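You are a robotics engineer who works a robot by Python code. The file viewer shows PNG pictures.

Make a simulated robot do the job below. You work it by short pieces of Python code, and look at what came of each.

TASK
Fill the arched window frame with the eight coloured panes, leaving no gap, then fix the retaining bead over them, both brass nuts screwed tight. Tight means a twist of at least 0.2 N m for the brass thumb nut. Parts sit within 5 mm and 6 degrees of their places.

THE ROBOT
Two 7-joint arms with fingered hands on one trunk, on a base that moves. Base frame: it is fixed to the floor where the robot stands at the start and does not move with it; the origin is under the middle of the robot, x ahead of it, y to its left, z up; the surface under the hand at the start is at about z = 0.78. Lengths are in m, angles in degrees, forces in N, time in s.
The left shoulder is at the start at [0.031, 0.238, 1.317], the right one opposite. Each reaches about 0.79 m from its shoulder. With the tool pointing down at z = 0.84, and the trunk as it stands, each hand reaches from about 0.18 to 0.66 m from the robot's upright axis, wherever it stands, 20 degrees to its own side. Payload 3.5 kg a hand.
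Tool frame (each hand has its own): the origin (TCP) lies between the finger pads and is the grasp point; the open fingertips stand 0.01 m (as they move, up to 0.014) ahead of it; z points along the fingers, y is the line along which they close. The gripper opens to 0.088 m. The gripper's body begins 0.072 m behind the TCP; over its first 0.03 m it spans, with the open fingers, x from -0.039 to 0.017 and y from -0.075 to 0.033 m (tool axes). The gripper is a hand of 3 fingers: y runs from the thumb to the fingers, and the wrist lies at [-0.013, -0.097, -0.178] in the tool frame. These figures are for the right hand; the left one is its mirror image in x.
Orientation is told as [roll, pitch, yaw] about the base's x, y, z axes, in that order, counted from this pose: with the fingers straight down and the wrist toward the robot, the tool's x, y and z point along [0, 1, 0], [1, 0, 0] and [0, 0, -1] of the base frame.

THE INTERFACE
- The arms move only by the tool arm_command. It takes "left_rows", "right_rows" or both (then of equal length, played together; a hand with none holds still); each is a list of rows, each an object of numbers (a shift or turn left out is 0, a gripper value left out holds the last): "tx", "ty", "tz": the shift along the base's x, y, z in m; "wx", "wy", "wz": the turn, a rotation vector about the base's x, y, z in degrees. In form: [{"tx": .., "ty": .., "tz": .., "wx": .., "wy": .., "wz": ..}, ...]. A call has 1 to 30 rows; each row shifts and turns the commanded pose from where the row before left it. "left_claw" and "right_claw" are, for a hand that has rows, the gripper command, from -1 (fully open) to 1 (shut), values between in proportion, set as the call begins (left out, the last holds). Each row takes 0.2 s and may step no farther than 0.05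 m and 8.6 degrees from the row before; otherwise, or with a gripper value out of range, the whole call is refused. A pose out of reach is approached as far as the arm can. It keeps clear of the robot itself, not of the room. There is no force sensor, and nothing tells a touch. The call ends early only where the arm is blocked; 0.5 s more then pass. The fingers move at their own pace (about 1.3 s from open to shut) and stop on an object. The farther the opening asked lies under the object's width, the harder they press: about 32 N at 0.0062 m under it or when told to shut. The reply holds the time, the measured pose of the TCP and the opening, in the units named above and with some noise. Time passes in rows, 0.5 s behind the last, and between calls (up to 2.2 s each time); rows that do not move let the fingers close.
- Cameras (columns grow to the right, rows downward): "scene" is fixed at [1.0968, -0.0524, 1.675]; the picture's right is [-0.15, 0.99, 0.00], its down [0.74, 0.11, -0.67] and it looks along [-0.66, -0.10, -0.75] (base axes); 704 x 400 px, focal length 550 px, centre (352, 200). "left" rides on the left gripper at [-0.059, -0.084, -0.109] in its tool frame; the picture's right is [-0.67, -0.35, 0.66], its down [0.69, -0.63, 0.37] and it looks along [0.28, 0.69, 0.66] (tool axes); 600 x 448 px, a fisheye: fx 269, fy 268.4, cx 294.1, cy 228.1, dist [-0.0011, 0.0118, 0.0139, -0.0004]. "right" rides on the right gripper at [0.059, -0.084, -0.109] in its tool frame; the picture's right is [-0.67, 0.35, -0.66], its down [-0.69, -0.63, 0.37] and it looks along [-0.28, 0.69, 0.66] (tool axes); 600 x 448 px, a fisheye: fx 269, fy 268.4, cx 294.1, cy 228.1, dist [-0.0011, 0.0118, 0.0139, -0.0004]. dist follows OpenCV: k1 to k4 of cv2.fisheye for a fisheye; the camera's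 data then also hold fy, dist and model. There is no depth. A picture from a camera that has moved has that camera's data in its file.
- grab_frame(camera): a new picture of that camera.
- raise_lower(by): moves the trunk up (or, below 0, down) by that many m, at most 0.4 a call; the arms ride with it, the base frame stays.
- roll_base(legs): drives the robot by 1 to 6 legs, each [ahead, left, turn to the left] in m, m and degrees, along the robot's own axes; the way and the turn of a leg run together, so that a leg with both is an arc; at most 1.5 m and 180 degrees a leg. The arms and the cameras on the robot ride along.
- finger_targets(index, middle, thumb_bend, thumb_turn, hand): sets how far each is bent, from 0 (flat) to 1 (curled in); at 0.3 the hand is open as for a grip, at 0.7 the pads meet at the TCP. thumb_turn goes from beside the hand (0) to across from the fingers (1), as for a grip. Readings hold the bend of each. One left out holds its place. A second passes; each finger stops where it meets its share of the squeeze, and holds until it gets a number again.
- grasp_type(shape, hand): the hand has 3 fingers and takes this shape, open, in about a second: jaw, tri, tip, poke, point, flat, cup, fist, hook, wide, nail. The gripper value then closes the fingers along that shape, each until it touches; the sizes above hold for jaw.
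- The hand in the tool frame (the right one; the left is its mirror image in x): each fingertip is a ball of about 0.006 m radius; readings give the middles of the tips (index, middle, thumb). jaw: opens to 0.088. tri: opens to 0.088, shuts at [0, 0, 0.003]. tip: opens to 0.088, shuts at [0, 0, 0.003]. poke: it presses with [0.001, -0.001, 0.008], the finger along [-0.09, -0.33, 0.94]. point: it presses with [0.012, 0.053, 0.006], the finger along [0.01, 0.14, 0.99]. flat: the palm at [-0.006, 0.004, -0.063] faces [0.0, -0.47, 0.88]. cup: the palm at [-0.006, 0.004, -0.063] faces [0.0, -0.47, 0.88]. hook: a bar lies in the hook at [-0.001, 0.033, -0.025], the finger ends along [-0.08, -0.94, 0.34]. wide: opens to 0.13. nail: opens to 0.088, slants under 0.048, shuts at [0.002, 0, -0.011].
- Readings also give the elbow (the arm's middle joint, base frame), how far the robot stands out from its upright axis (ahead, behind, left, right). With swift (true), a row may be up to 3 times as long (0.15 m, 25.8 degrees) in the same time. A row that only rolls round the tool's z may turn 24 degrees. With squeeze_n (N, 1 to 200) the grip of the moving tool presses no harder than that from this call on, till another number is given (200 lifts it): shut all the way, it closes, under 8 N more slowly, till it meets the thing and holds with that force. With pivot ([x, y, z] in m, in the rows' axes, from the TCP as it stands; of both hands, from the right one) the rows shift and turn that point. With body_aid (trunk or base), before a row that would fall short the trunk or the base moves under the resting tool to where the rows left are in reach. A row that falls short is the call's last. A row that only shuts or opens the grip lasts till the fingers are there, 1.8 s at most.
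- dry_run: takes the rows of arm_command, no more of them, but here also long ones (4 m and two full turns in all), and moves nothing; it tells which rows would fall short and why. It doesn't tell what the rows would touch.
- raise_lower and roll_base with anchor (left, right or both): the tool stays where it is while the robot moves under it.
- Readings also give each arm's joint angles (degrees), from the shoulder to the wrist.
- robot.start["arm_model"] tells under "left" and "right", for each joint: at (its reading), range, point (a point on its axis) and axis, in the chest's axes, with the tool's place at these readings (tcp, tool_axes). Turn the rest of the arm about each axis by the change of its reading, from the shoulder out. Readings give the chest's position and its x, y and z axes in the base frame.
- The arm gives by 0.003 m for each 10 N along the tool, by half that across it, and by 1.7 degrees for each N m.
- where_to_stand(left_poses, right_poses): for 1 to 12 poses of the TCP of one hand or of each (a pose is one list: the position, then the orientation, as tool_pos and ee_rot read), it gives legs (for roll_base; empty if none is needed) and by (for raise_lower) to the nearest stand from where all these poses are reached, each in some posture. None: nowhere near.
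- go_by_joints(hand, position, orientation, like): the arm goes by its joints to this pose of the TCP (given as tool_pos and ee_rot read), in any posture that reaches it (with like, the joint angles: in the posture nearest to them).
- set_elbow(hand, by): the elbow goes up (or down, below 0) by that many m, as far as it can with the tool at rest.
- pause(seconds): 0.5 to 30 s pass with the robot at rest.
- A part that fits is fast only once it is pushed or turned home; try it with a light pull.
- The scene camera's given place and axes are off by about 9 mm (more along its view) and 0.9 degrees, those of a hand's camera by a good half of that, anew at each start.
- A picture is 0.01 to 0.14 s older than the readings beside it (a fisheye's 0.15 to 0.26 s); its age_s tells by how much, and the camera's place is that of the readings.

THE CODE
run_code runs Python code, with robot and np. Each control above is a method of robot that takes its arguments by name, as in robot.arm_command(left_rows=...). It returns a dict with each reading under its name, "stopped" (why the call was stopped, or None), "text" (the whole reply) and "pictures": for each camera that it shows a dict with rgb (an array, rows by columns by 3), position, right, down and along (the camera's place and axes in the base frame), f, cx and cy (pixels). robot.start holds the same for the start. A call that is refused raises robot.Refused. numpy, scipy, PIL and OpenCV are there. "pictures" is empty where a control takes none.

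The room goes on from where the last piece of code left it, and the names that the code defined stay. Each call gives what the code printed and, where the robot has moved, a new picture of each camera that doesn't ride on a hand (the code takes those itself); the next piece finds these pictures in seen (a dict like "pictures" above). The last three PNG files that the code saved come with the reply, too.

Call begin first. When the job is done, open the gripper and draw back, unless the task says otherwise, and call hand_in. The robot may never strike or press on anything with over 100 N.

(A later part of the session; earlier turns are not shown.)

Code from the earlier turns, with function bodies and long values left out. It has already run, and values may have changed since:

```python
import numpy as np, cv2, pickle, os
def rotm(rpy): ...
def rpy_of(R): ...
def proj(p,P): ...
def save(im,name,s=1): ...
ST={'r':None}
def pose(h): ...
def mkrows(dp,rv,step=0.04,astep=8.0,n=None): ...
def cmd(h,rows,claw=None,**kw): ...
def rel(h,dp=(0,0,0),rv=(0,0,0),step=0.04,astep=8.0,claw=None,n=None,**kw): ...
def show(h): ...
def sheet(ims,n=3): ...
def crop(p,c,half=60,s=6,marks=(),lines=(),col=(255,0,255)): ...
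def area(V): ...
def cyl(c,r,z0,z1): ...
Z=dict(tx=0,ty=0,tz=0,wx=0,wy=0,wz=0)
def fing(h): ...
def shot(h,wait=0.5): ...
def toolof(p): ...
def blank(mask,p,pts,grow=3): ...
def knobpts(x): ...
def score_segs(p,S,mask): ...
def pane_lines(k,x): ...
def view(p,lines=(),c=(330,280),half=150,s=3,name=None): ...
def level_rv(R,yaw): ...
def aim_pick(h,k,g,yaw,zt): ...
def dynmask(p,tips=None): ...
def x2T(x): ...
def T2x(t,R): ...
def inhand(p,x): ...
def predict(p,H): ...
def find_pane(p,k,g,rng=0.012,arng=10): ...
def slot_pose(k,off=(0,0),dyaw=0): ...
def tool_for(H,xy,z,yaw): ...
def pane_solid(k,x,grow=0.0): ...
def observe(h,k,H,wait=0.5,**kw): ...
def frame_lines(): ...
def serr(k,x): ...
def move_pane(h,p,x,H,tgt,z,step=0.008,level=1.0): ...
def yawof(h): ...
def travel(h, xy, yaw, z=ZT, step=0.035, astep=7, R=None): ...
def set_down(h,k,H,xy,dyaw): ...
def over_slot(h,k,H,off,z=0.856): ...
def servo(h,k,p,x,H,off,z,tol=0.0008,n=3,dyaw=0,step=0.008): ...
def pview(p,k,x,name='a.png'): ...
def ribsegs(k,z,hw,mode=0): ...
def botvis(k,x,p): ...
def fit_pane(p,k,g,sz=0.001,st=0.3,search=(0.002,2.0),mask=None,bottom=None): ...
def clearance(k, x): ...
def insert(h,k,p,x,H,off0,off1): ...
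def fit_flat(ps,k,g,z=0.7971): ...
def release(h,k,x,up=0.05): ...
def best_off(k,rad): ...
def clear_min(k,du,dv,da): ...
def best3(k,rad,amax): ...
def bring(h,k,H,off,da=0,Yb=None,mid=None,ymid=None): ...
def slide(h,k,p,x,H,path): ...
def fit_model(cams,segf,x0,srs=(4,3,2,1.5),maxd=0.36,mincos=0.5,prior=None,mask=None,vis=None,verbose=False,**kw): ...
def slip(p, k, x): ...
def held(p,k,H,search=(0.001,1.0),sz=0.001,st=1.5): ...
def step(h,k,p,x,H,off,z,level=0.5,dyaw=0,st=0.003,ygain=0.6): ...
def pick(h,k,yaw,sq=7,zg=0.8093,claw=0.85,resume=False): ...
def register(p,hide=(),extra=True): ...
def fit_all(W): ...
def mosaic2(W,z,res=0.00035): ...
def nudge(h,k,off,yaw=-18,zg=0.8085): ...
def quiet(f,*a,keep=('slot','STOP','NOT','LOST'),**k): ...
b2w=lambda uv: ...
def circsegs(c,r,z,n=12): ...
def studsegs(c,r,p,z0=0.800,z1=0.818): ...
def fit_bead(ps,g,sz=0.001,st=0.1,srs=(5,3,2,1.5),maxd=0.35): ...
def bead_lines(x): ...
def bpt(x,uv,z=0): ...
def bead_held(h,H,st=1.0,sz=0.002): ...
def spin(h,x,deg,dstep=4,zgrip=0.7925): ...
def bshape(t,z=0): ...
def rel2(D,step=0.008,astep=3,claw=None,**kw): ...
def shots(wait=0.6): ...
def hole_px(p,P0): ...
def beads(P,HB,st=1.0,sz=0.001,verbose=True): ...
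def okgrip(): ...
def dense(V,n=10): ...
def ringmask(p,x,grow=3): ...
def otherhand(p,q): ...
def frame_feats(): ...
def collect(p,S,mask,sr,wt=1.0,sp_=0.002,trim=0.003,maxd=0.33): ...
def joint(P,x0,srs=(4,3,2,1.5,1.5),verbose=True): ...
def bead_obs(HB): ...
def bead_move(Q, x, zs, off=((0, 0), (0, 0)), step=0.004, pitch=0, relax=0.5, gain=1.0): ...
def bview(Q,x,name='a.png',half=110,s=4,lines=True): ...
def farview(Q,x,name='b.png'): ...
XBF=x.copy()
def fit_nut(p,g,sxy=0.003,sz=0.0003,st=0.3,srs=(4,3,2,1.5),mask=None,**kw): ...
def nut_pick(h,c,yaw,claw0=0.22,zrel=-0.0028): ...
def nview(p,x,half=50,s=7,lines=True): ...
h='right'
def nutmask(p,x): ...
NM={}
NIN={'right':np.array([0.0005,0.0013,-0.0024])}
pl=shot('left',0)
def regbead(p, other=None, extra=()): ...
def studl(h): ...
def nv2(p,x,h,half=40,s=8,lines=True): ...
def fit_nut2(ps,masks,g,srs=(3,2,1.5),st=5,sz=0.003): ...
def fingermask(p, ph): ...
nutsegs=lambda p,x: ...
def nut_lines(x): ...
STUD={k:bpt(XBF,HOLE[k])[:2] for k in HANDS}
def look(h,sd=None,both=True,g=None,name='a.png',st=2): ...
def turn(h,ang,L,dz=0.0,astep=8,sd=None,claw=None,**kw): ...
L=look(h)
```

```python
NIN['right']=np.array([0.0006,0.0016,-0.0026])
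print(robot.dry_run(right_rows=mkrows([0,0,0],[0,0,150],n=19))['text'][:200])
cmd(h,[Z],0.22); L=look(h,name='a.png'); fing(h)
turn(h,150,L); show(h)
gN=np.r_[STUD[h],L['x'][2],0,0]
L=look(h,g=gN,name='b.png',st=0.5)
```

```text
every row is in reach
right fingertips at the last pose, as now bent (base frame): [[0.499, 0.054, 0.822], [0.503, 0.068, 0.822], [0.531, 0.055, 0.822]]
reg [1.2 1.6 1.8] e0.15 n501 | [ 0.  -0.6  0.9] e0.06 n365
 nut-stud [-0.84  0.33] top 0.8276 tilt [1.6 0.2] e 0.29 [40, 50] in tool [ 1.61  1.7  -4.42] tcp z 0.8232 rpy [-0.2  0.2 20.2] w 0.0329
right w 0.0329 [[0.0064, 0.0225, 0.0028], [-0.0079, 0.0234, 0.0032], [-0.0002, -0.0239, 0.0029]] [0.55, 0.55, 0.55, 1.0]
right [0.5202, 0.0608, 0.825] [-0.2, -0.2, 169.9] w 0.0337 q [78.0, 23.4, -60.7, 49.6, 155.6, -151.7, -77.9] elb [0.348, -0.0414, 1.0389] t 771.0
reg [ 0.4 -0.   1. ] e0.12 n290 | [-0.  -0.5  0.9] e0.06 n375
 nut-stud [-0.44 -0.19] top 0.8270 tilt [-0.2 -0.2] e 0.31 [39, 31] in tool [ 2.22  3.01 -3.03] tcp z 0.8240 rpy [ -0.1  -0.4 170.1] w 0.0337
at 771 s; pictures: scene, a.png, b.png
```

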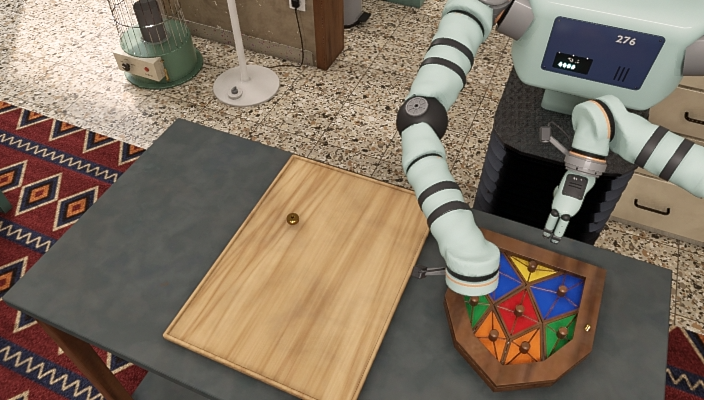

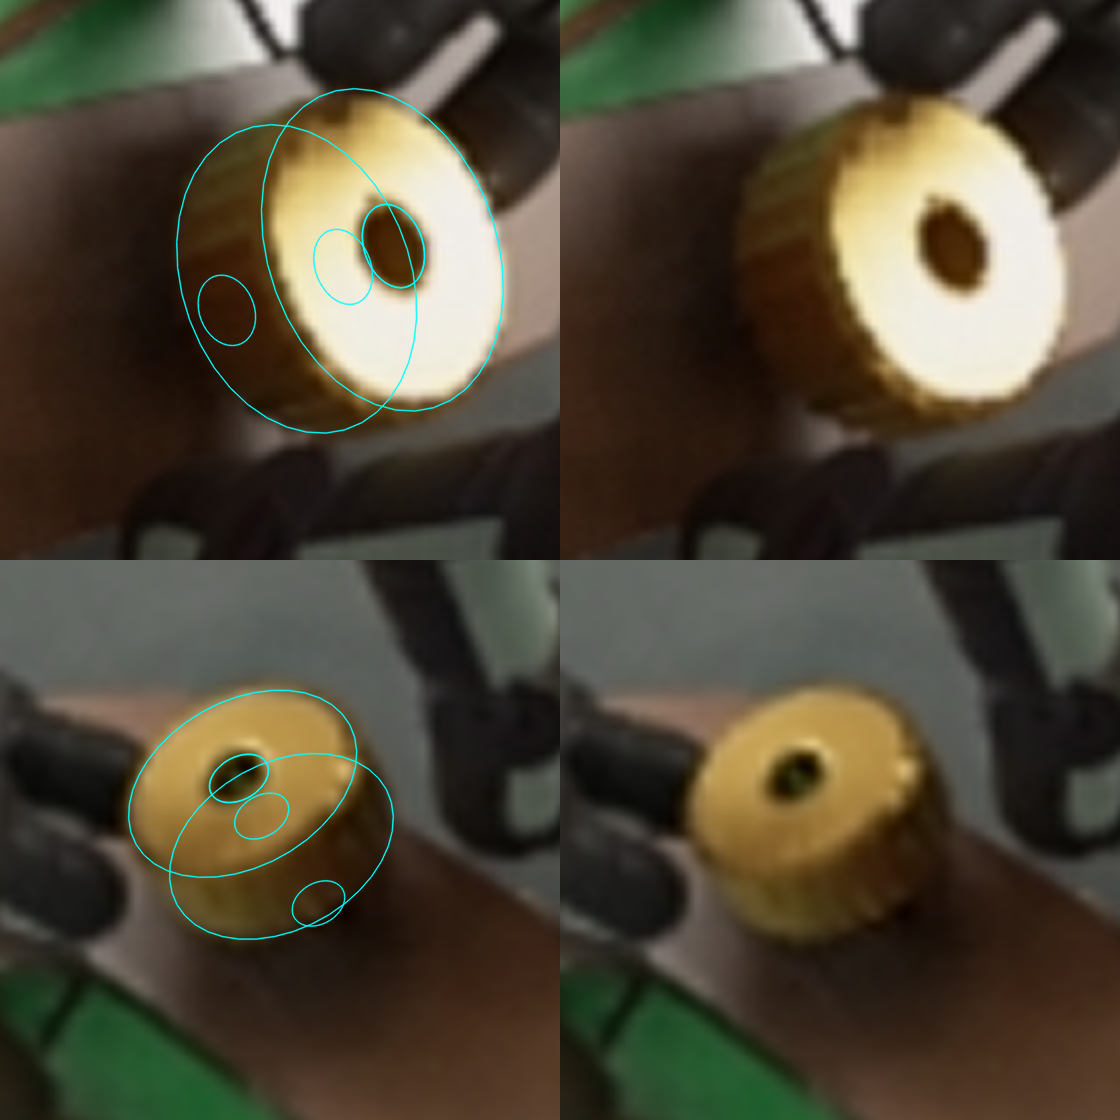

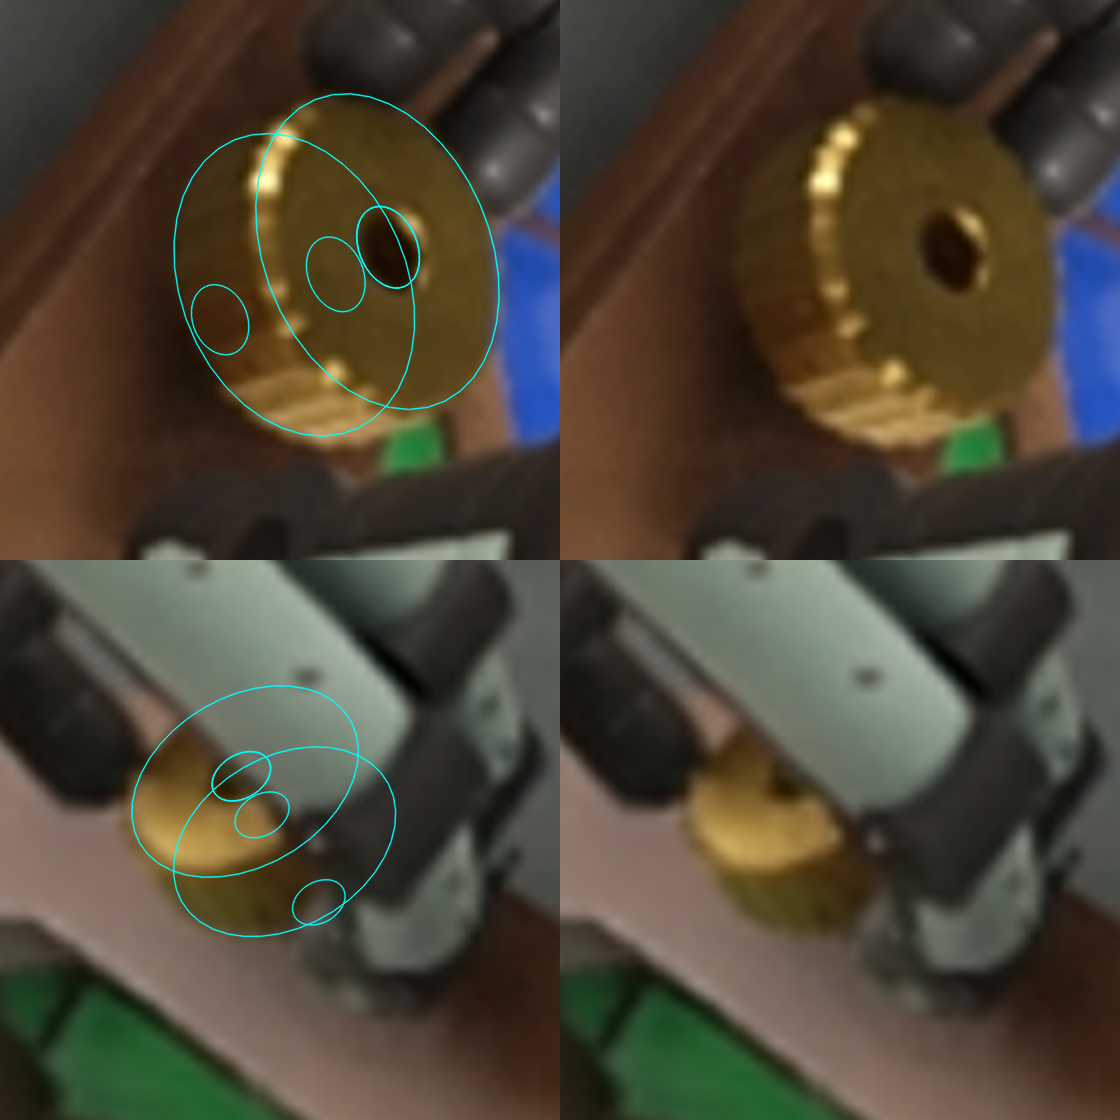

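```python
def centre(h,L,zt,sd=None,tol=0.0007,n=3):
    sd=sd or h
    for i in range(n):
        yaw=rpy_of(L['tR'])[2]
        tgt=np.r_[STUD[sd],zt]-rotm([0,0,yaw])@NIN[h]
        d=tgt-L['tp']
        if np.abs(d).max()<tol: break
        rel(h,d,level_rv(L['tR'],yaw),step=0.003)
        L=where(h,zt,sd)
    print('  centred, err',np.round((np.r_[STUD[sd],zt]-L['tR']@NIN[h]-L['tp'])*1000,1)); return L
def where(h,zt,sd=None):
    sd=sd or h; o='left' if h=='right' else 'right'
    p=shot(h); po=dict(p); po=shot(o,0)
    ex=[np.vstack(cyl(STUD[sd],0.013,zt-0.017,zt))]
    q,xb,e,n=regbead(p,po,ex); tp,tR=toolof(q)
    return dict(ps=[q],tp=tp,tR=tR,po=po,p=p,xb=xb,e=e,n=n)
def nutz(L,zt,h,sd=None,opened=True):
    sd=sd or h; q=L['ps'][0]; p=L['p']; po=L['po']
    ex=[np.vstack(cyl(STUD[sd],0.013,zt-0.017,zt))]
    qo,xo,e,n=regbead(po,p,ex)
    m=NM[h].copy()
    if opened: m[:297]=255
    x,e,n=fit_nut2([q,qo],[m,fingermask(qo,q)],np.r_[STUD[sd],zt,0,0],srs=(4,3,2,1.5),st=1,sz=0.003)
    print('  nut-stud',np.round((x[:2]-STUD[sd])*1000,2),'top %.4f'%x[2],'tilt',np.round(x[3:],1),'e %.2f'%e,n,'in tool',np.round(L['tR'].T@(x[:3]-L['tp'])*1000,2),'bead(other cam) dyaw %.2f'%(xo[3]-XBF[3]),np.round((xo[:3]-XBF[:3])*1000,1))
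    L['x']=x; L['qo']=qo; L['im']=np.hstack([nv2(q,x,sd,40,7,False),nv2(qo,x,sd,28,10,False)]); return x
zt=0.827
L=centre(h,L,zt)
cmd(h,[Z,Z],0.62,squeeze_n=8); fing(h)
rel(h,[0,0,-0.001])
L=where(h,zt); 
turn(h,-150,L,dz=-0.0005,astep=7); show(h); fing(h)
L=where(h,zt); nutz(L,zt,h,opened=False); im1=L['im']
cmd(h,[Z],0.22); L=where(h,zt); nutz(L,zt,h)
save(np.vstack([im1,L['im']]),'a.png')
```

```text
centred, err [ 0.1  0.1 -0. ]
right w 0.0224 [[0.0074, 0.0166, 0.0028], [-0.0076, 0.0167, 0.0027], [-0.0003, -0.0151, 0.0019]] [0.6, 0.6, 0.61, 1.0]
right [0.5158, 0.0585, 0.8257] [0.0, 0.2, 19.7] w 0.0206 q [55.0, 53.5, -54.8, 111.2, 65.5, -69.7, 54.6] elb [0.2226, -0.1881, 1.0054] t 781.2
right w 0.0206 [[0.0064, 0.0164, 0.0033], [-0.0071, 0.0166, 0.0034], [-0.0009, -0.0142, 0.0016]] [0.6, 0.61, 0.61, 1.0]
  nut-stud [0.28 0.23] top 0.8264 tilt [-0.1  0.5] e 0.31 [40, 48] in tool [ 1.85  3.25 -1.05] bead(other cam) dyaw -0.12 [ 0.1 -0.   0.2]
  nut-stud [0.26 0.25] top 0.8265 tilt [0.2 0.3] e 0.23 [50, 50] in tool [ 2.17  4.34 -0.98] bead(other cam) dyaw -0.01 [ 0.3  0.3 -0.1]
at 784 s; pictures: scene, a.png
```

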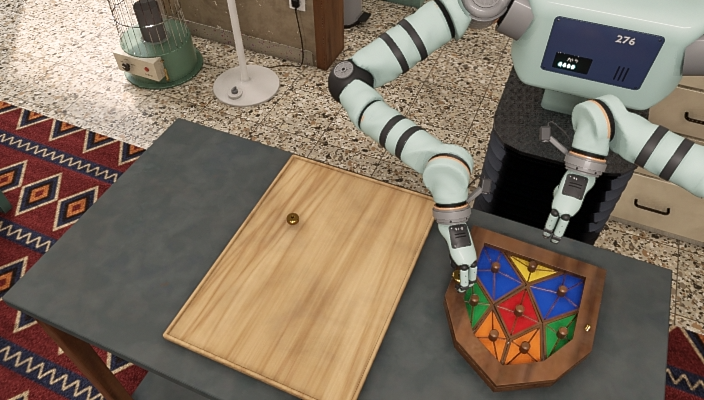

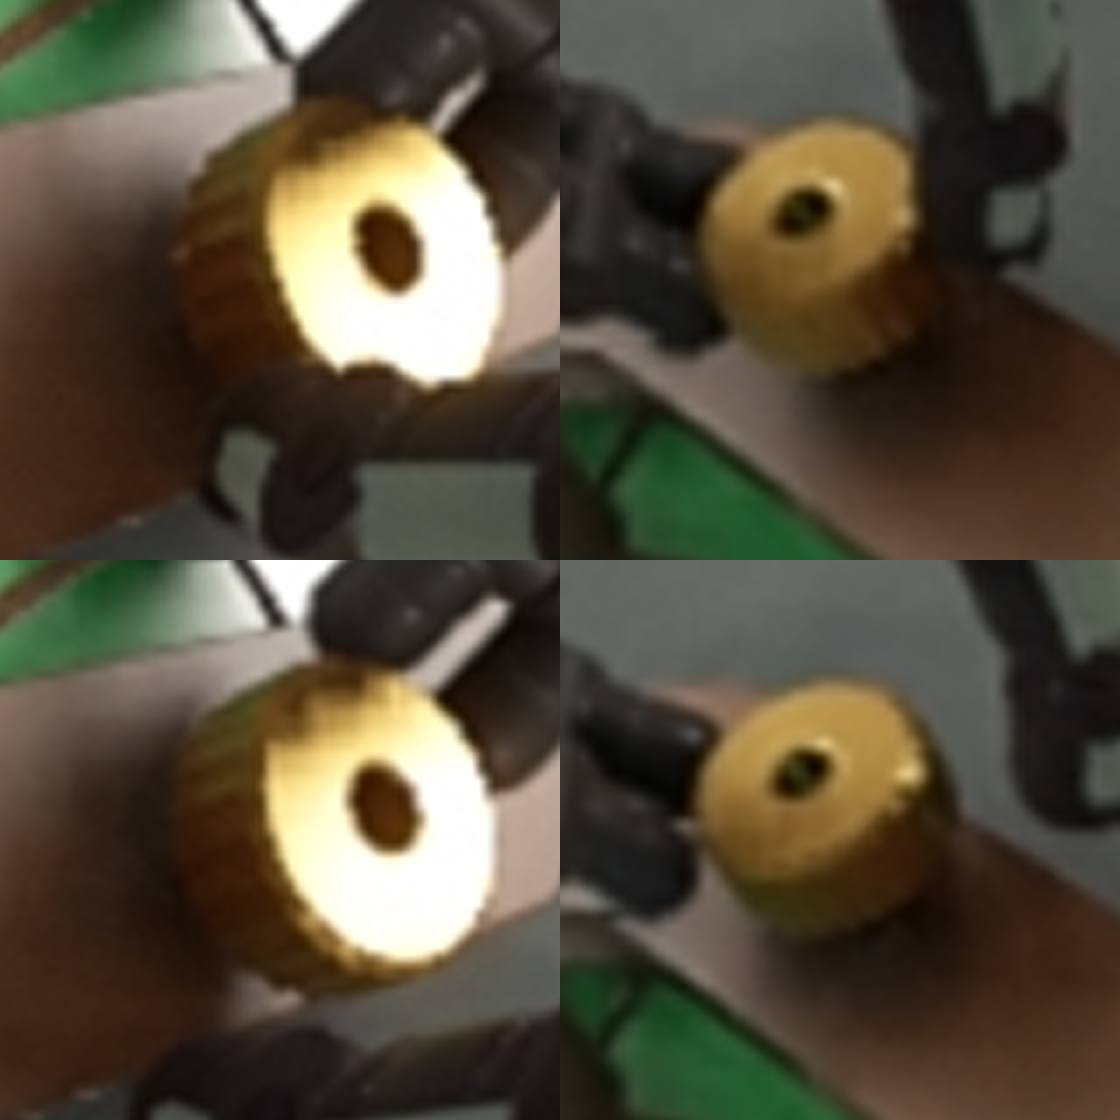

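```python
def stroke(h,zt,y0,y1,sd=None,sq=8,claw=0.62,nseg=3,push=0.0006,pitch=0.001,verbose=True):
    sd=sd or h
    L=where(h,zt,sd); L=centre(h,L,zt,sd,tol=0.0012,n=1) if verbose is None else L
    yaw=yawnow(h,y1)
    # wind back, in two parts
    for k in (2,1):
        e=np.r_[STUD[sd],zt]-L['tR']@NIN[h]-L['tp']
        a=(y0-yawnow(h,yaw))/k
        piv=[float(v) for v in np.r_[(L['tR']@NIN[h])[:2],0]]
        r=cmd(h,mkrows(e,[0,0,a],n=max(1,int(np.ceil(abs(a)/8)))),pivot=piv); yaw+=a
        if r['stopped']: return None
        L=where(h,zt,sd)
    L=centre(h,L,zt,sd)
    cmd(h,[Z,Z],claw,squeeze_n=sq); 
    L=where(h,zt,sd); errs=[]
    for k in range(nseg):
        a=(y1-y0)/nseg; zt2=zt+a/360*pitch*(k+1)
        e=np.r_[STUD[sd],zt2-push]-L['tR']@NIN[h]-L['tp']
        piv=[float(v) for v in np.r_[(L['tR']@NIN[h])[:2],0]]
        r=cmd(h,mkrows(e,[0,0,a],n=int(np.ceil(abs(a)/7))),pivot=piv)
        L=where(h,zt,sd); errs.append(np.round((np.r_[STUD[sd],zt2]-L['tR']@NIN[h]-L['tp'])*1000,1).tolist()+[round(float(rpy_of(L['tR'])[2]),2)])
        if r['stopped']: break
    print('  seg errs',errs); fing(h); yg=rpy_of(L['tR'])[2]; Lg=L
    cmd(h,[Z],0.22); L=where(h,zt,sd); x=nutz(L,zt,h,sd); print('  yaw spring on release %.2f'%(rpy_of(L['tR'])[2]-yg)); L['Lg']=Lg
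    return L
def yawnow(h,near):
    y=rpy_of(pose(h)[1])[2]; return y+360*round((near-y)/360)
ims=[]
zt=0.8265
for i in range(2):
    L=stroke(h,zt,170,20); zt=L['x'][2]; ims.append(L['im'])
save(np.vstack(ims),'a.png')
```

```text
centred, err [ 0.  -0.2  0.2]
  seg errs [[0.2, -1.0, 0.5, 120.09], [-0.4, 0.4, 0.7, 70.6], [0.2, 0.6, -0.3, 20.55]]
right w 0.0199 [[0.0074, 0.0159, 0.0038], [-0.0076, 0.0165, 0.0033], [-0.0002, -0.0145, 0.0017]] [0.6, 0.61, 0.6, 1.0]
  nut-stud [-0.04  0.24] top 0.8263 tilt [0.9 0.5] e 0.32 [48, 50] in tool [ 2.55  3.64 -1.91] bead(other cam) dyaw -0.02 [ 0.5  0.4 -0.2]
  yaw spring on release -0.09
  centred, err [-0.3  0.   0.5]
  seg errs [[0.7, -0.5, 0.8, 119.73], [1.5, 0.3, 0.8, 69.99], [1.1, -0.1, 0.1, 19.74]]
right w 0.0203 [[0.0076, 0.0154, 0.0029], [-0.008, 0.0165, 0.0021], [0.0012, -0.0156, 0.002]] [0.61, 0.61, 0.61, 1.0]
  nut-stud [0.03 0.2 ] top 0.8257 tilt [0.3 0.3] e 0.22 [48, 50] in tool [ 2.25  2.19 -2.35] bead(other cam) dyaw -0.05 [0.3 0.3 0.1]
  yaw spring on release 0.02
at 821 s; pictures: scene, a.png
```

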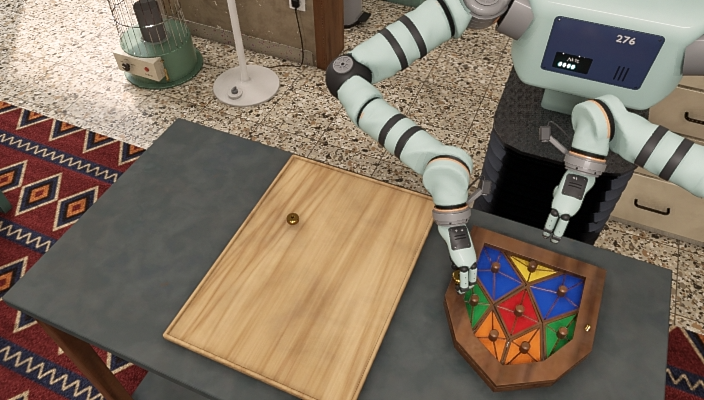

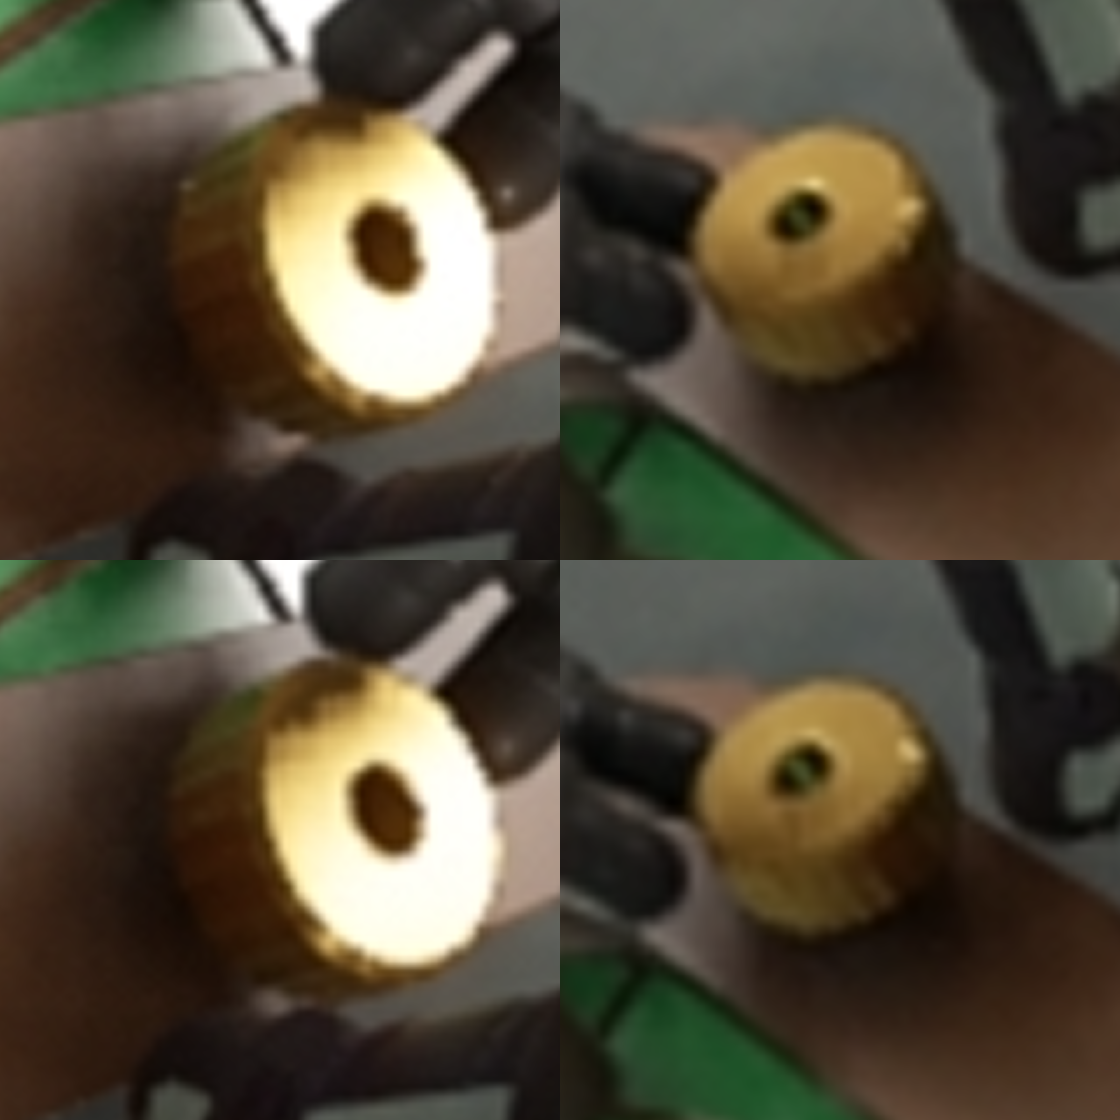

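```python
HIST={'right':[0.8272,0.8265,0.8263,0.8257]}
ims=[]
for i in range(3):
    L=stroke(h,zt,170,20); zt=L['x'][2]; ims.append(L['im']); HIST[h].append(round(zt,4))
save(np.vstack(ims),'a.png'); print(HIST)
```

```text
centred, err [-0.  -0.   0.2]
  seg errs [[-0.6, -0.3, -0.0, 120.04], [-0.5, 0.4, 0.4, 70.14], [-0.1, 1.0, -0.1, 20.51]]
right w 0.0181 [[0.0082, 0.016, 0.0033], [-0.0085, 0.0145, 0.0031], [0.0, -0.0158, 0.0015]] [0.6, 0.62, 0.61, 1.0]
  nut-stud [0.03 0.17] top 0.8252 tilt [0.5 0.2] e 0.32 [47, 50] in tool [ 1.64  3.64 -2.88] bead(other cam) dyaw -0.05 [ 0.5 -0.1  0. ]
  yaw spring on release -0.05
  centred, err [0.1 0.  0.7]
  seg errs [[0.2, -0.0, 0.6, 119.94], [-0.1, 0.5, 0.5, 69.93], [0.3, 0.8, 0.3, 20.14]]
right w 0.0206 [[0.0069, 0.0171, 0.0028], [-0.0077, 0.0153, 0.002], [-0.0003, -0.0145, 0.0016]] [0.61, 0.62, 0.6, 1.0]
  nut-stud [-0.11  0.26] top 0.8250 tilt [0.6 0.2] e 0.28 [49, 49] in tool [ 1.89  3.16 -3.56] bead(other cam) dyaw -0.15 [-0.9  0.   0.2]
  yaw spring on release -0.01
  centred, err [ 0.  -0.2  0.3]
  seg errs [[0.2, 0.0, 0.6, 120.17], [-0.2, -0.3, 0.5, 70.25], [0.0, 0.4, 0.1, 20.46]]
right w 0.0197 [[0.0081, 0.0154, 0.0034], [-0.0075, 0.0149, 0.0035], [0.0001, -0.0151, 0.0018]] [0.6, 0.61, 0.6, 1.0]
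  nut-stud [-0.48  0.22] top 0.8248 tilt [0.5 0.2] e 0.20 [48, 50] in tool [ 2.51  3.36 -2.65] bead(other cam) dyaw -0.15 [-1.  -0.4  0.5]
  yaw spring on release -0.04
{'right': [0.8272, 0.8265, 0.8263, 0.8257, np.float64(0.8252), np.float64(0.825), np.float64(0.8248)]}
at 879 s; pictures: scene, a.png
```

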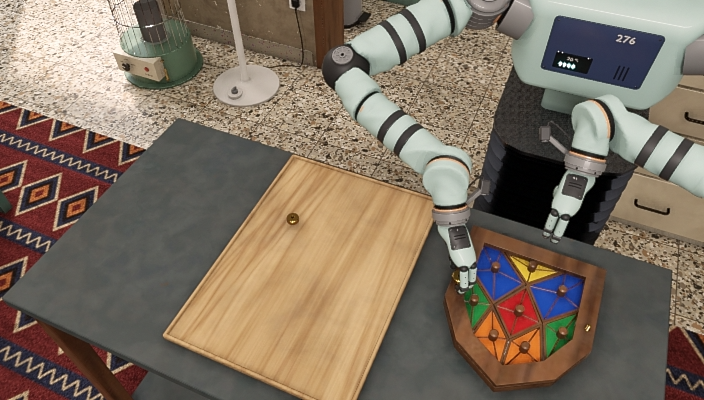

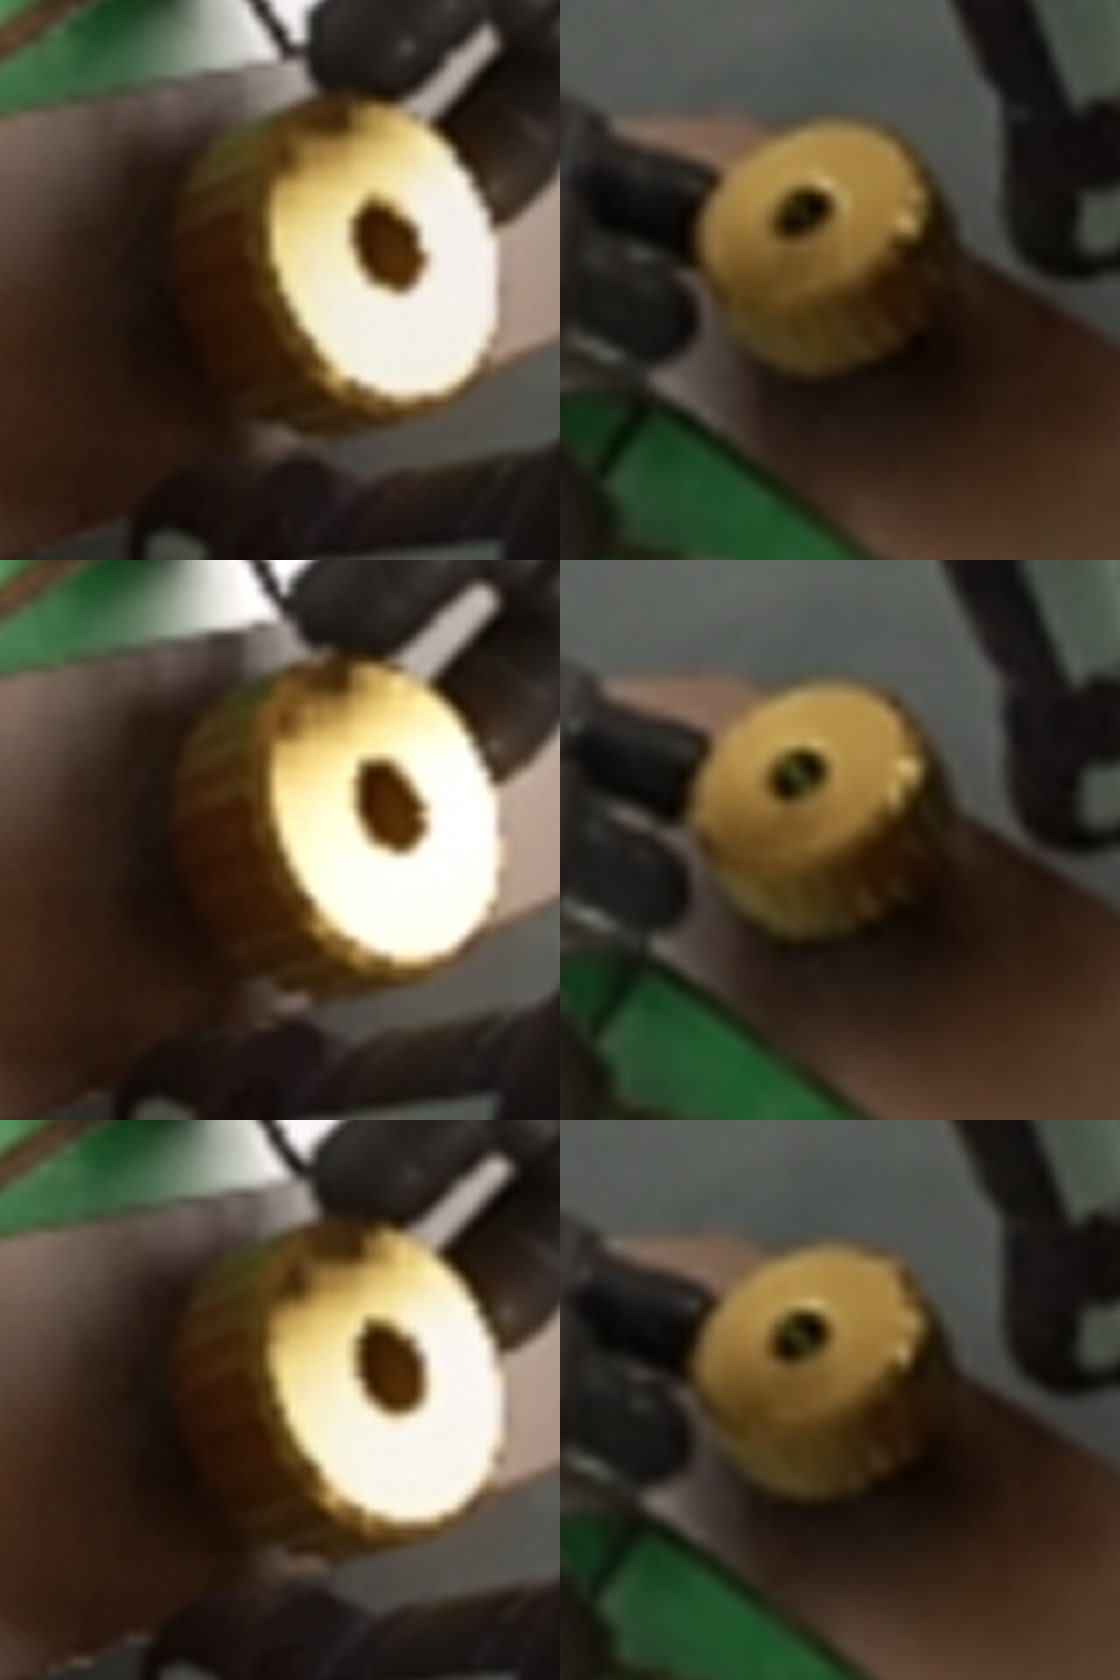

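```python
ims=[]; po0=pl
for i in range(3):
    L=stroke(h,zt,170,20); zt=L['x'][2]; ims.append(L['im']); HIST[h].append(round(float(zt),4))
save(np.vstack(ims),'a.png'); print(HIST)
def shift(a,b,box):
    x0,y0,x1,y1=box; A=cv2.cvtColor(a['rgb'][y0:y1,x0:x1],cv2.COLOR_RGB2GRAY).astype(np.float32); B=cv2.cvtColor(b['rgb'][y0:y1,x0:x1],cv2.COLOR_RGB2GRAY).astype(np.float32)
    return np.round(cv2.phaseCorrelate(A,B,cv2.createHanningWindow(A.shape[::-1],cv2.CV_32F))[0],2)
print('frame',shift(pl,L['po'],(330,190,470,310)),'room',shift(pl,L['po'],(100,20,260,140)),'floor',shift(pl,L['po'],(100,340,240,440)))
```

```text
centred, err [-0.1  0.1  0.3]
  seg errs [[0.6, 0.6, 0.1, 120.0], [-0.1, 0.0, 0.4, 70.16], [0.8, 0.1, -0.8, 20.13]]
right w 0.0198 [[0.0083, 0.0143, 0.0035], [-0.0072, 0.0159, 0.0035], [-0.0004, -0.0152, 0.003]] [0.61, 0.61, 0.61, 1.0]
  nut-stud [0.05 0.16] top 0.8239 tilt [ 0.4 -0. ] e 0.26 [50, 50] in tool [ 2.15  3.21 -1.41] bead(other cam) dyaw -0.14 [-0.9  0.1  0.5]
  yaw spring on release -0.07
  centred, err [ 0.   0.3 -0.2]
  seg errs [[0.7, -0.2, 0.5, 119.76], [-0.1, 0.3, 0.8, 69.84], [-0.0, -0.1, 0.1, 20.09]]
right w 0.0185 [[0.0073, 0.0163, 0.0032], [-0.0071, 0.0163, 0.0047], [0.0005, -0.0163, 0.0017]] [0.61, 0.61, 0.62, 1.0]
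  nut-stud [0.18 0.1 ] top 0.8235 tilt [ 0.6 -0.2] e 0.30 [45, 50] in tool [ 0.72  2.26 -2.36] bead(other cam) dyaw -0.15 [ 0.2 -0.3  1.6]
  yaw spring on release -0.08
  centred, err [-0.2  0.2 -0.6]
  seg errs [[0.5, -0.3, -0.2, 119.98], [-1.1, 0.6, 0.4, 70.09], [-0.4, 0.7, 0.8, 19.87]]
right w 0.0206 [[0.008, 0.0156, 0.0026], [-0.0075, 0.0141, 0.0027], [0.0004, -0.0158, 0.0019]] [0.61, 0.62, 0.59, 1.0]
  nut-stud [ 0.64 -0.  ] top 0.8228 tilt [0.4 0.1] e 0.28 [50, 50] in tool [ 1.33  2.28 -4.4 ] bead(other cam) dyaw -0.10 [ 0.3 -0.2  1.4]
  yaw spring on release -0.02
{'right': [0.8272, 0.8265, 0.8263, 0.8257, np.float64(0.8252), np.float64(0.825), np.float64(0.8248), 0.8239, 0.8235, 0.8228]}
frame [0.31 0.58] room [0.08 0.03] floor [0.1 0.1]
at 935 s; pictures: scene, a.png
```

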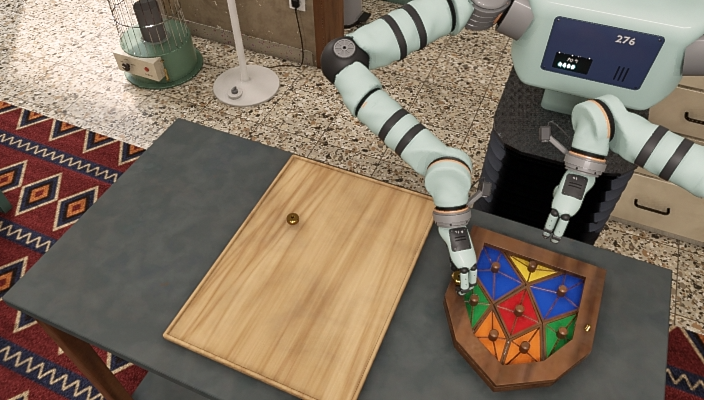

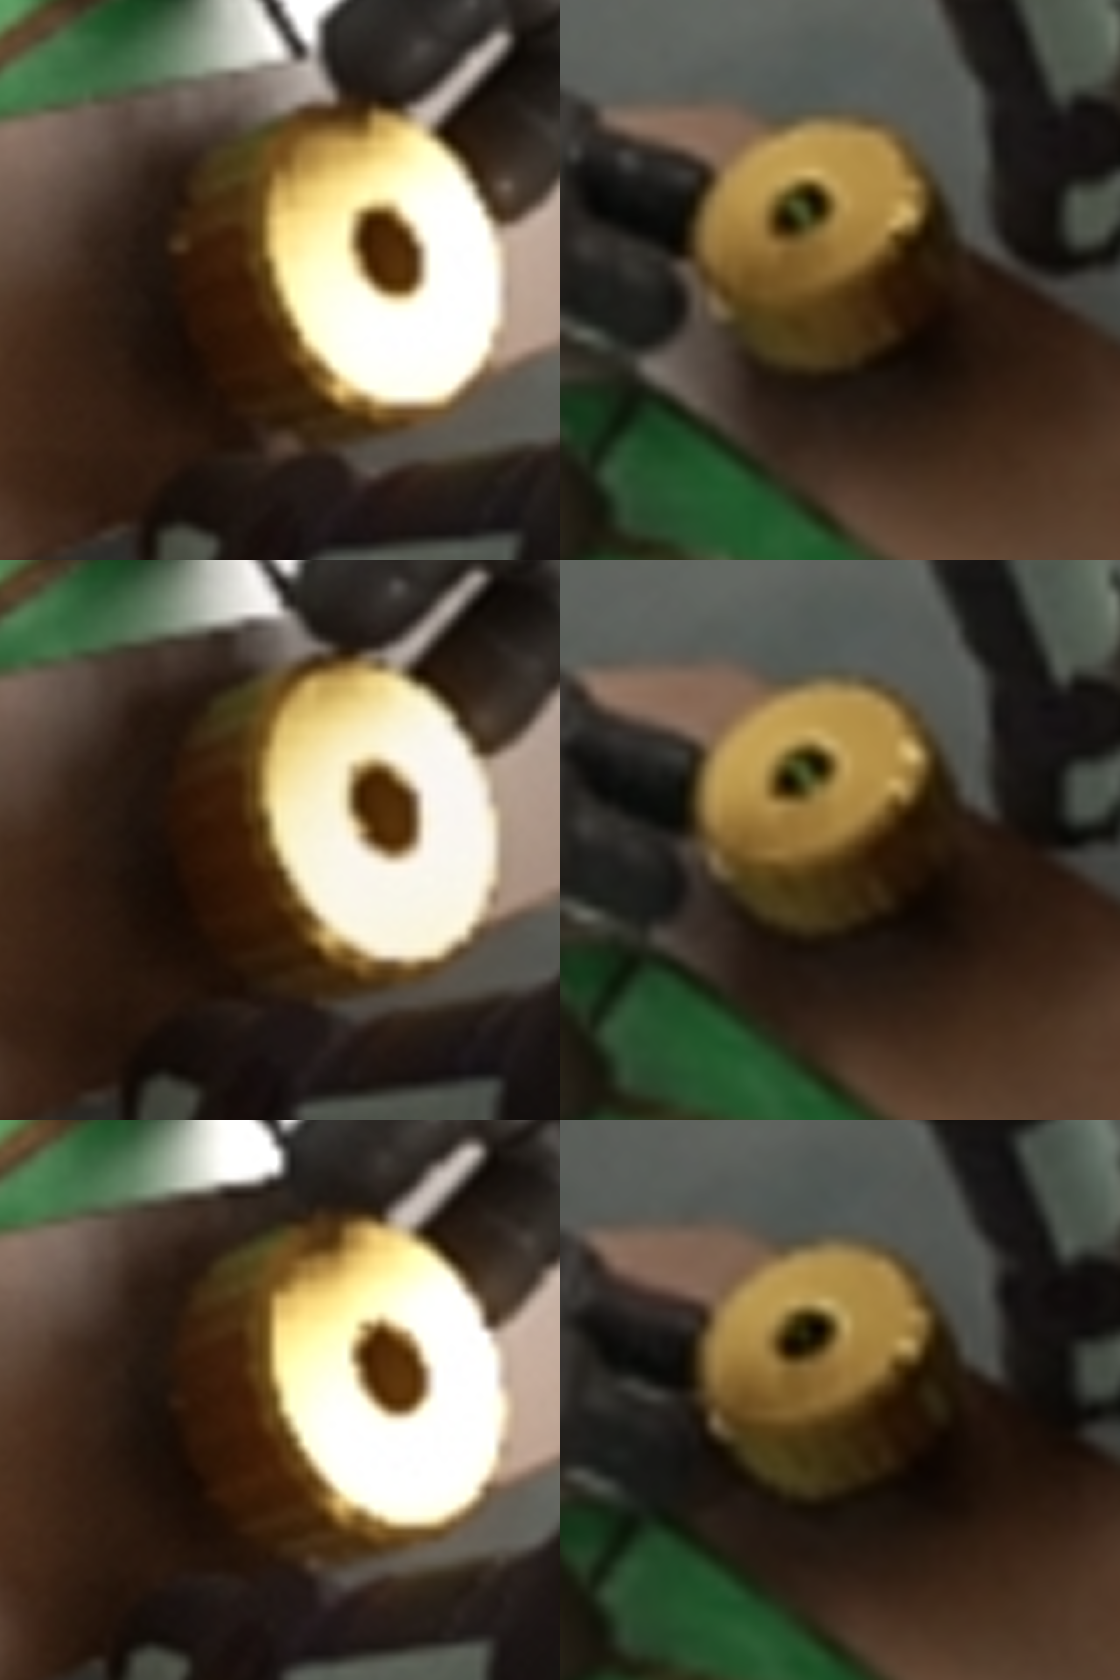

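```python
def windback(h,zt,y0,near,sd=None):
    sd=sd or h
    L=where(h,zt,sd); yaw=yawnow(h,near); nk=2 if abs(y0-yaw)>80 else 1
    for k in range(nk,0,-1):
        e=np.r_[STUD[sd],zt]-L['tR']@NIN[h]-L['tp']
        a=(y0-yawnow(h,yaw))/k
        piv=[float(v) for v in np.r_[(L['tR']@NIN[h])[:2],0]]
        r=cmd(h,mkrows(e,[0,0,a],n=max(1,int(np.ceil(abs(a)/8)))),pivot=piv); yaw+=a
        L=where(h,zt,sd)
    return centre(h,L,zt,sd)
def seg(h,L,zt,a,sd=None,astep=5,gain=1.0):
    sd=sd or h
    e=(np.r_[STUD[sd],zt]-L['tR']@NIN[h]-L['tp'])*gain
    piv=[float(v) for v in np.r_[(L['tR']@NIN[h])[:2],0]]
    y0=rpy_of(L['tR'])[2]
    r=cmd(h,mkrows(e,[0,0,a],n=int(np.ceil(abs(a)/astep))),pivot=piv)
    L=where(h,zt,sd); y1=rpy_of(L['tR'])[2]
    print('  yaw %.2f (d %.2f) read %.2f'%(y1,(y1-y0+180)%360-180,rpy_of(pose(h)[1])[2]),'err',np.round((np.r_[STUD[sd],zt]-L['tR']@NIN[h]-L['tp'])*1000,1),'tips',np.round(np.array(ST['r'][h+'_fingertips'])*1000,1).tolist(),r['stopped'] or '')
    return L
def ncrop(L,h,zt,sd=None,half=34,s=6): 
    sd=sd or h; q=L['ps'][0]; return crop(q,proj(q,L['tp']+L['tR']@[0,0,0.003]),half,s)
zt=0.8228
L=windback(h,zt,170,20)
cmd(h,[Z,Z],0.62,squeeze_n=8); L=where(h,zt); fing(h); ims=[ncrop(L,h,zt)]
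for i in range(6):
    L=seg(h,L,zt,-25); ims.append(ncrop(L,h,zt))
yg=rpy_of(L['tR'])[2]
cmd(h,[Z],0.22); L=where(h,zt); x=nutz(L,zt,h); print('spring %.2f'%(rpy_of(L['tR'])[2]-yg)); ims.append(ncrop(L,h,zt))
save(sheet(ims,4),'a.png')
```

```text
centred, err [-0.2  0.1  0.1]
right w 0.0202 [[0.0065, 0.0167, 0.0027], [-0.0076, 0.0173, 0.0036], [0.0001, -0.0146, 0.0017]] [0.6, 0.6, 0.61, 1.0]
  yaw 144.90 (d -24.94) read 144.80 err [-0.4 -0.7  0.7] tips [[7.1, 17.0, 3.5], [-6.6, 16.9, 2.9], [0.1, -14.6, 1.7]] 
  yaw 119.90 (d -25.00) read 120.00 err [ 0.4 -0.1 -0.1] tips [[6.5, 15.7, 3.4], [-7.6, 16.0, 2.5], [-1.0, -13.9, 2.5]] 
  yaw 94.83 (d -25.07) read 94.70 err [-0.5  0.5  0. ] tips [[8.0, 16.8, 3.8], [-6.5, 15.9, 2.4], [0.5, -14.4, 1.7]] 
  yaw 70.08 (d -24.75) read 69.80 err [0.4 0.6 0.2] tips [[7.7, 16.2, 2.9], [-6.9, 16.9, 4.0], [-1.3, -14.7, 2.1]] 
  yaw 44.98 (d -25.11) read 44.80 err [0.  0.5 0.2] tips [[7.5, 16.0, 2.6], [-6.9, 15.3, 2.8], [-1.3, -14.7, 2.1]] 
  yaw 19.73 (d -25.25) read 19.60 err [ 1.1 -1.1 -0.1] tips [[7.6, 14.5, 3.0], [-7.0, 15.9, 2.7], [1.5, -14.8, 1.7]] 
  nut-stud [0.15 0.21] top 0.8228 tilt [0.5 0.3] e 0.24 [46, 49] in tool [ 0.08  2.78 -2.2 ] bead(other cam) dyaw -0.19 [ 0.6 -0.2  1.5]
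spring 0.02
at 959 s; pictures: scene, a.png
```

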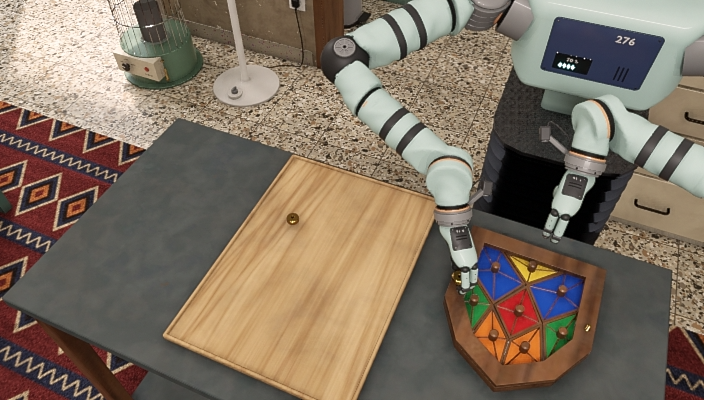

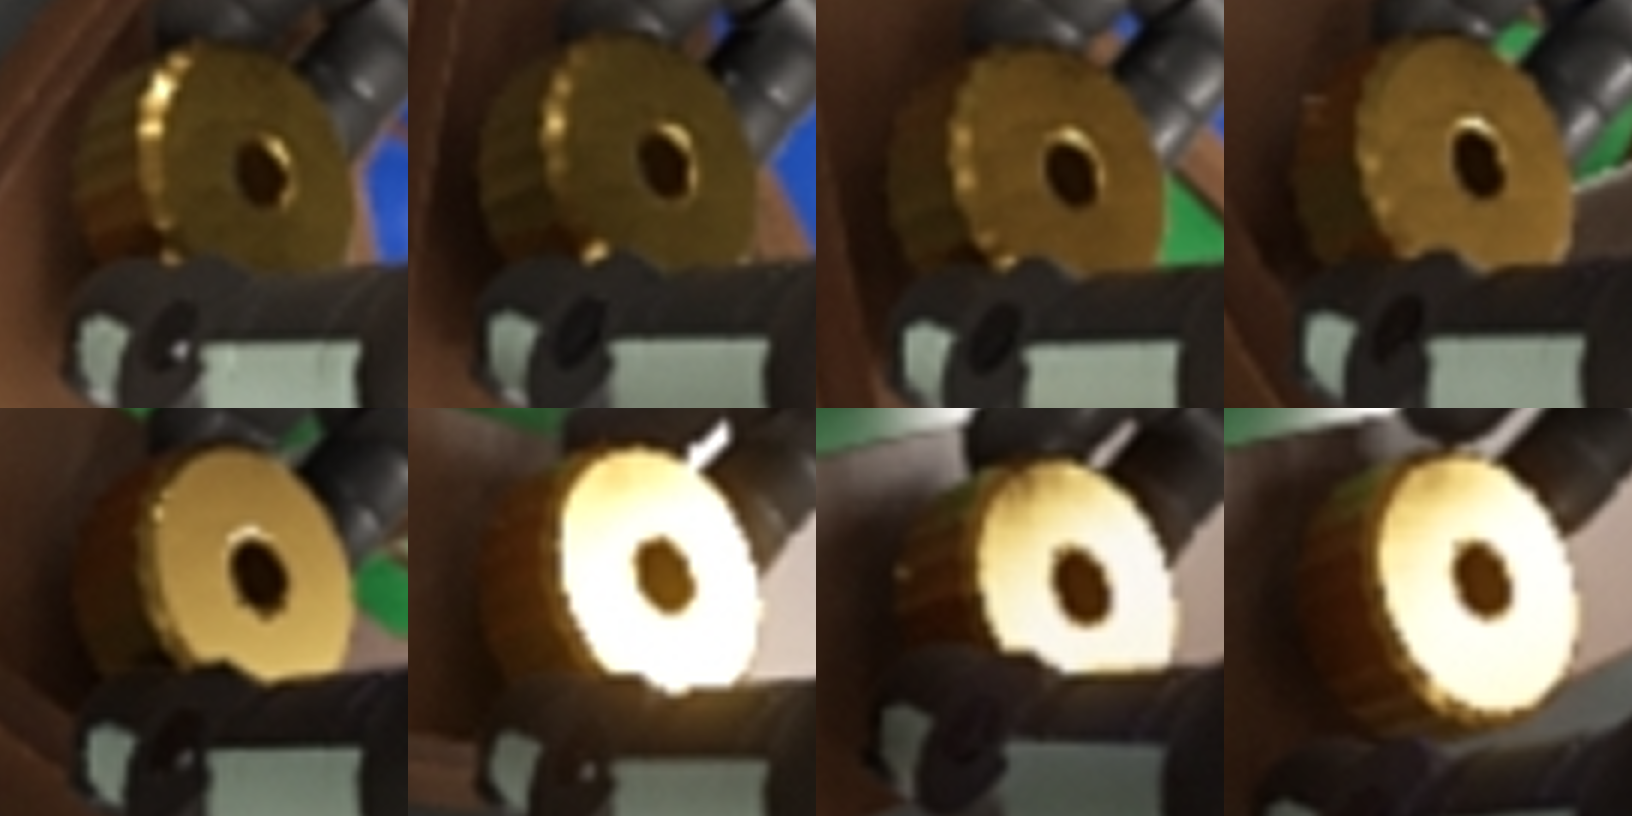

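```python
HIST[h].append(0.8228)
zt=0.8226
L=windback(h,zt,170,20)
cmd(h,[Z,Z],0.66,squeeze_n=12); L=where(h,zt); fing(h); ims=[ncrop(L,h,zt)]
for i in range(6):
    L=seg(h,L,zt,-25); ims.append(ncrop(L,h,zt))
yg=rpy_of(L['tR'])[2]
cmd(h,[Z],0.22); L=where(h,zt); x=nutz(L,zt,h); print('spring %.2f'%(rpy_of(L['tR'])[2]-yg)); ims.append(ncrop(L,h,zt))
save(sheet(ims,4),'a.png')
```

```text
centred, err [-0.5 -0.1 -0.6]
right w 0.0202 [[0.0078, 0.0153, 0.0027], [-0.0066, 0.0159, 0.0027], [-0.0001, -0.0149, 0.0022]] [0.6, 0.61, 0.61, 1.0]
  yaw 145.43 (d -25.09) read 145.40 err [ 1.2  1.3 -0.2] tips [[8.0, 14.1, 1.9], [-6.6, 17.0, 3.5], [-1.6, -14.4, 2.5]] 
  yaw 120.78 (d -24.65) read 120.70 err [ 1.2  0.5 -0.4] tips [[8.2, 15.0, 2.7], [-6.2, 17.3, 3.4], [1.4, -14.2, 2.4]] 
  yaw 95.44 (d -25.34) read 95.30 err [-1.8 -0.4  0.2] tips [[7.6, 16.2, 2.6], [-7.9, 14.0, 2.4], [-0.3, -15.2, 2.6]] 
  yaw 70.61 (d -24.83) read 70.40 err [-1.1  1.1  0.3] tips [[9.3, 16.4, 3.4], [-7.2, 14.8, 2.9], [-3.6, -12.8, 1.8]] 
  yaw 45.89 (d -24.72) read 45.40 err [ 0.  -1.6  1.9] tips [[9.3, 15.9, 2.9], [-8.4, 14.2, 1.9], [-2.6, -14.1, 1.4]] 
  yaw 21.02 (d -24.86) read 20.40 err [ 0.9  1.  -1.5] tips [[9.3, 15.9, 2.9], [-9.1, 14.4, 3.0], [2.3, -14.0, 2.0]] 
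  nut-stud [-0.89  0.57] top 0.8232 tilt [0.4 0.5] e 0.27 [48, 48] in tool [ 3.1   2.15 -0.42] bead(other cam) dyaw -0.48 [-0.2  0.6  0.1]
spring -0.36
at 982 s; pictures: scene, a.png
```

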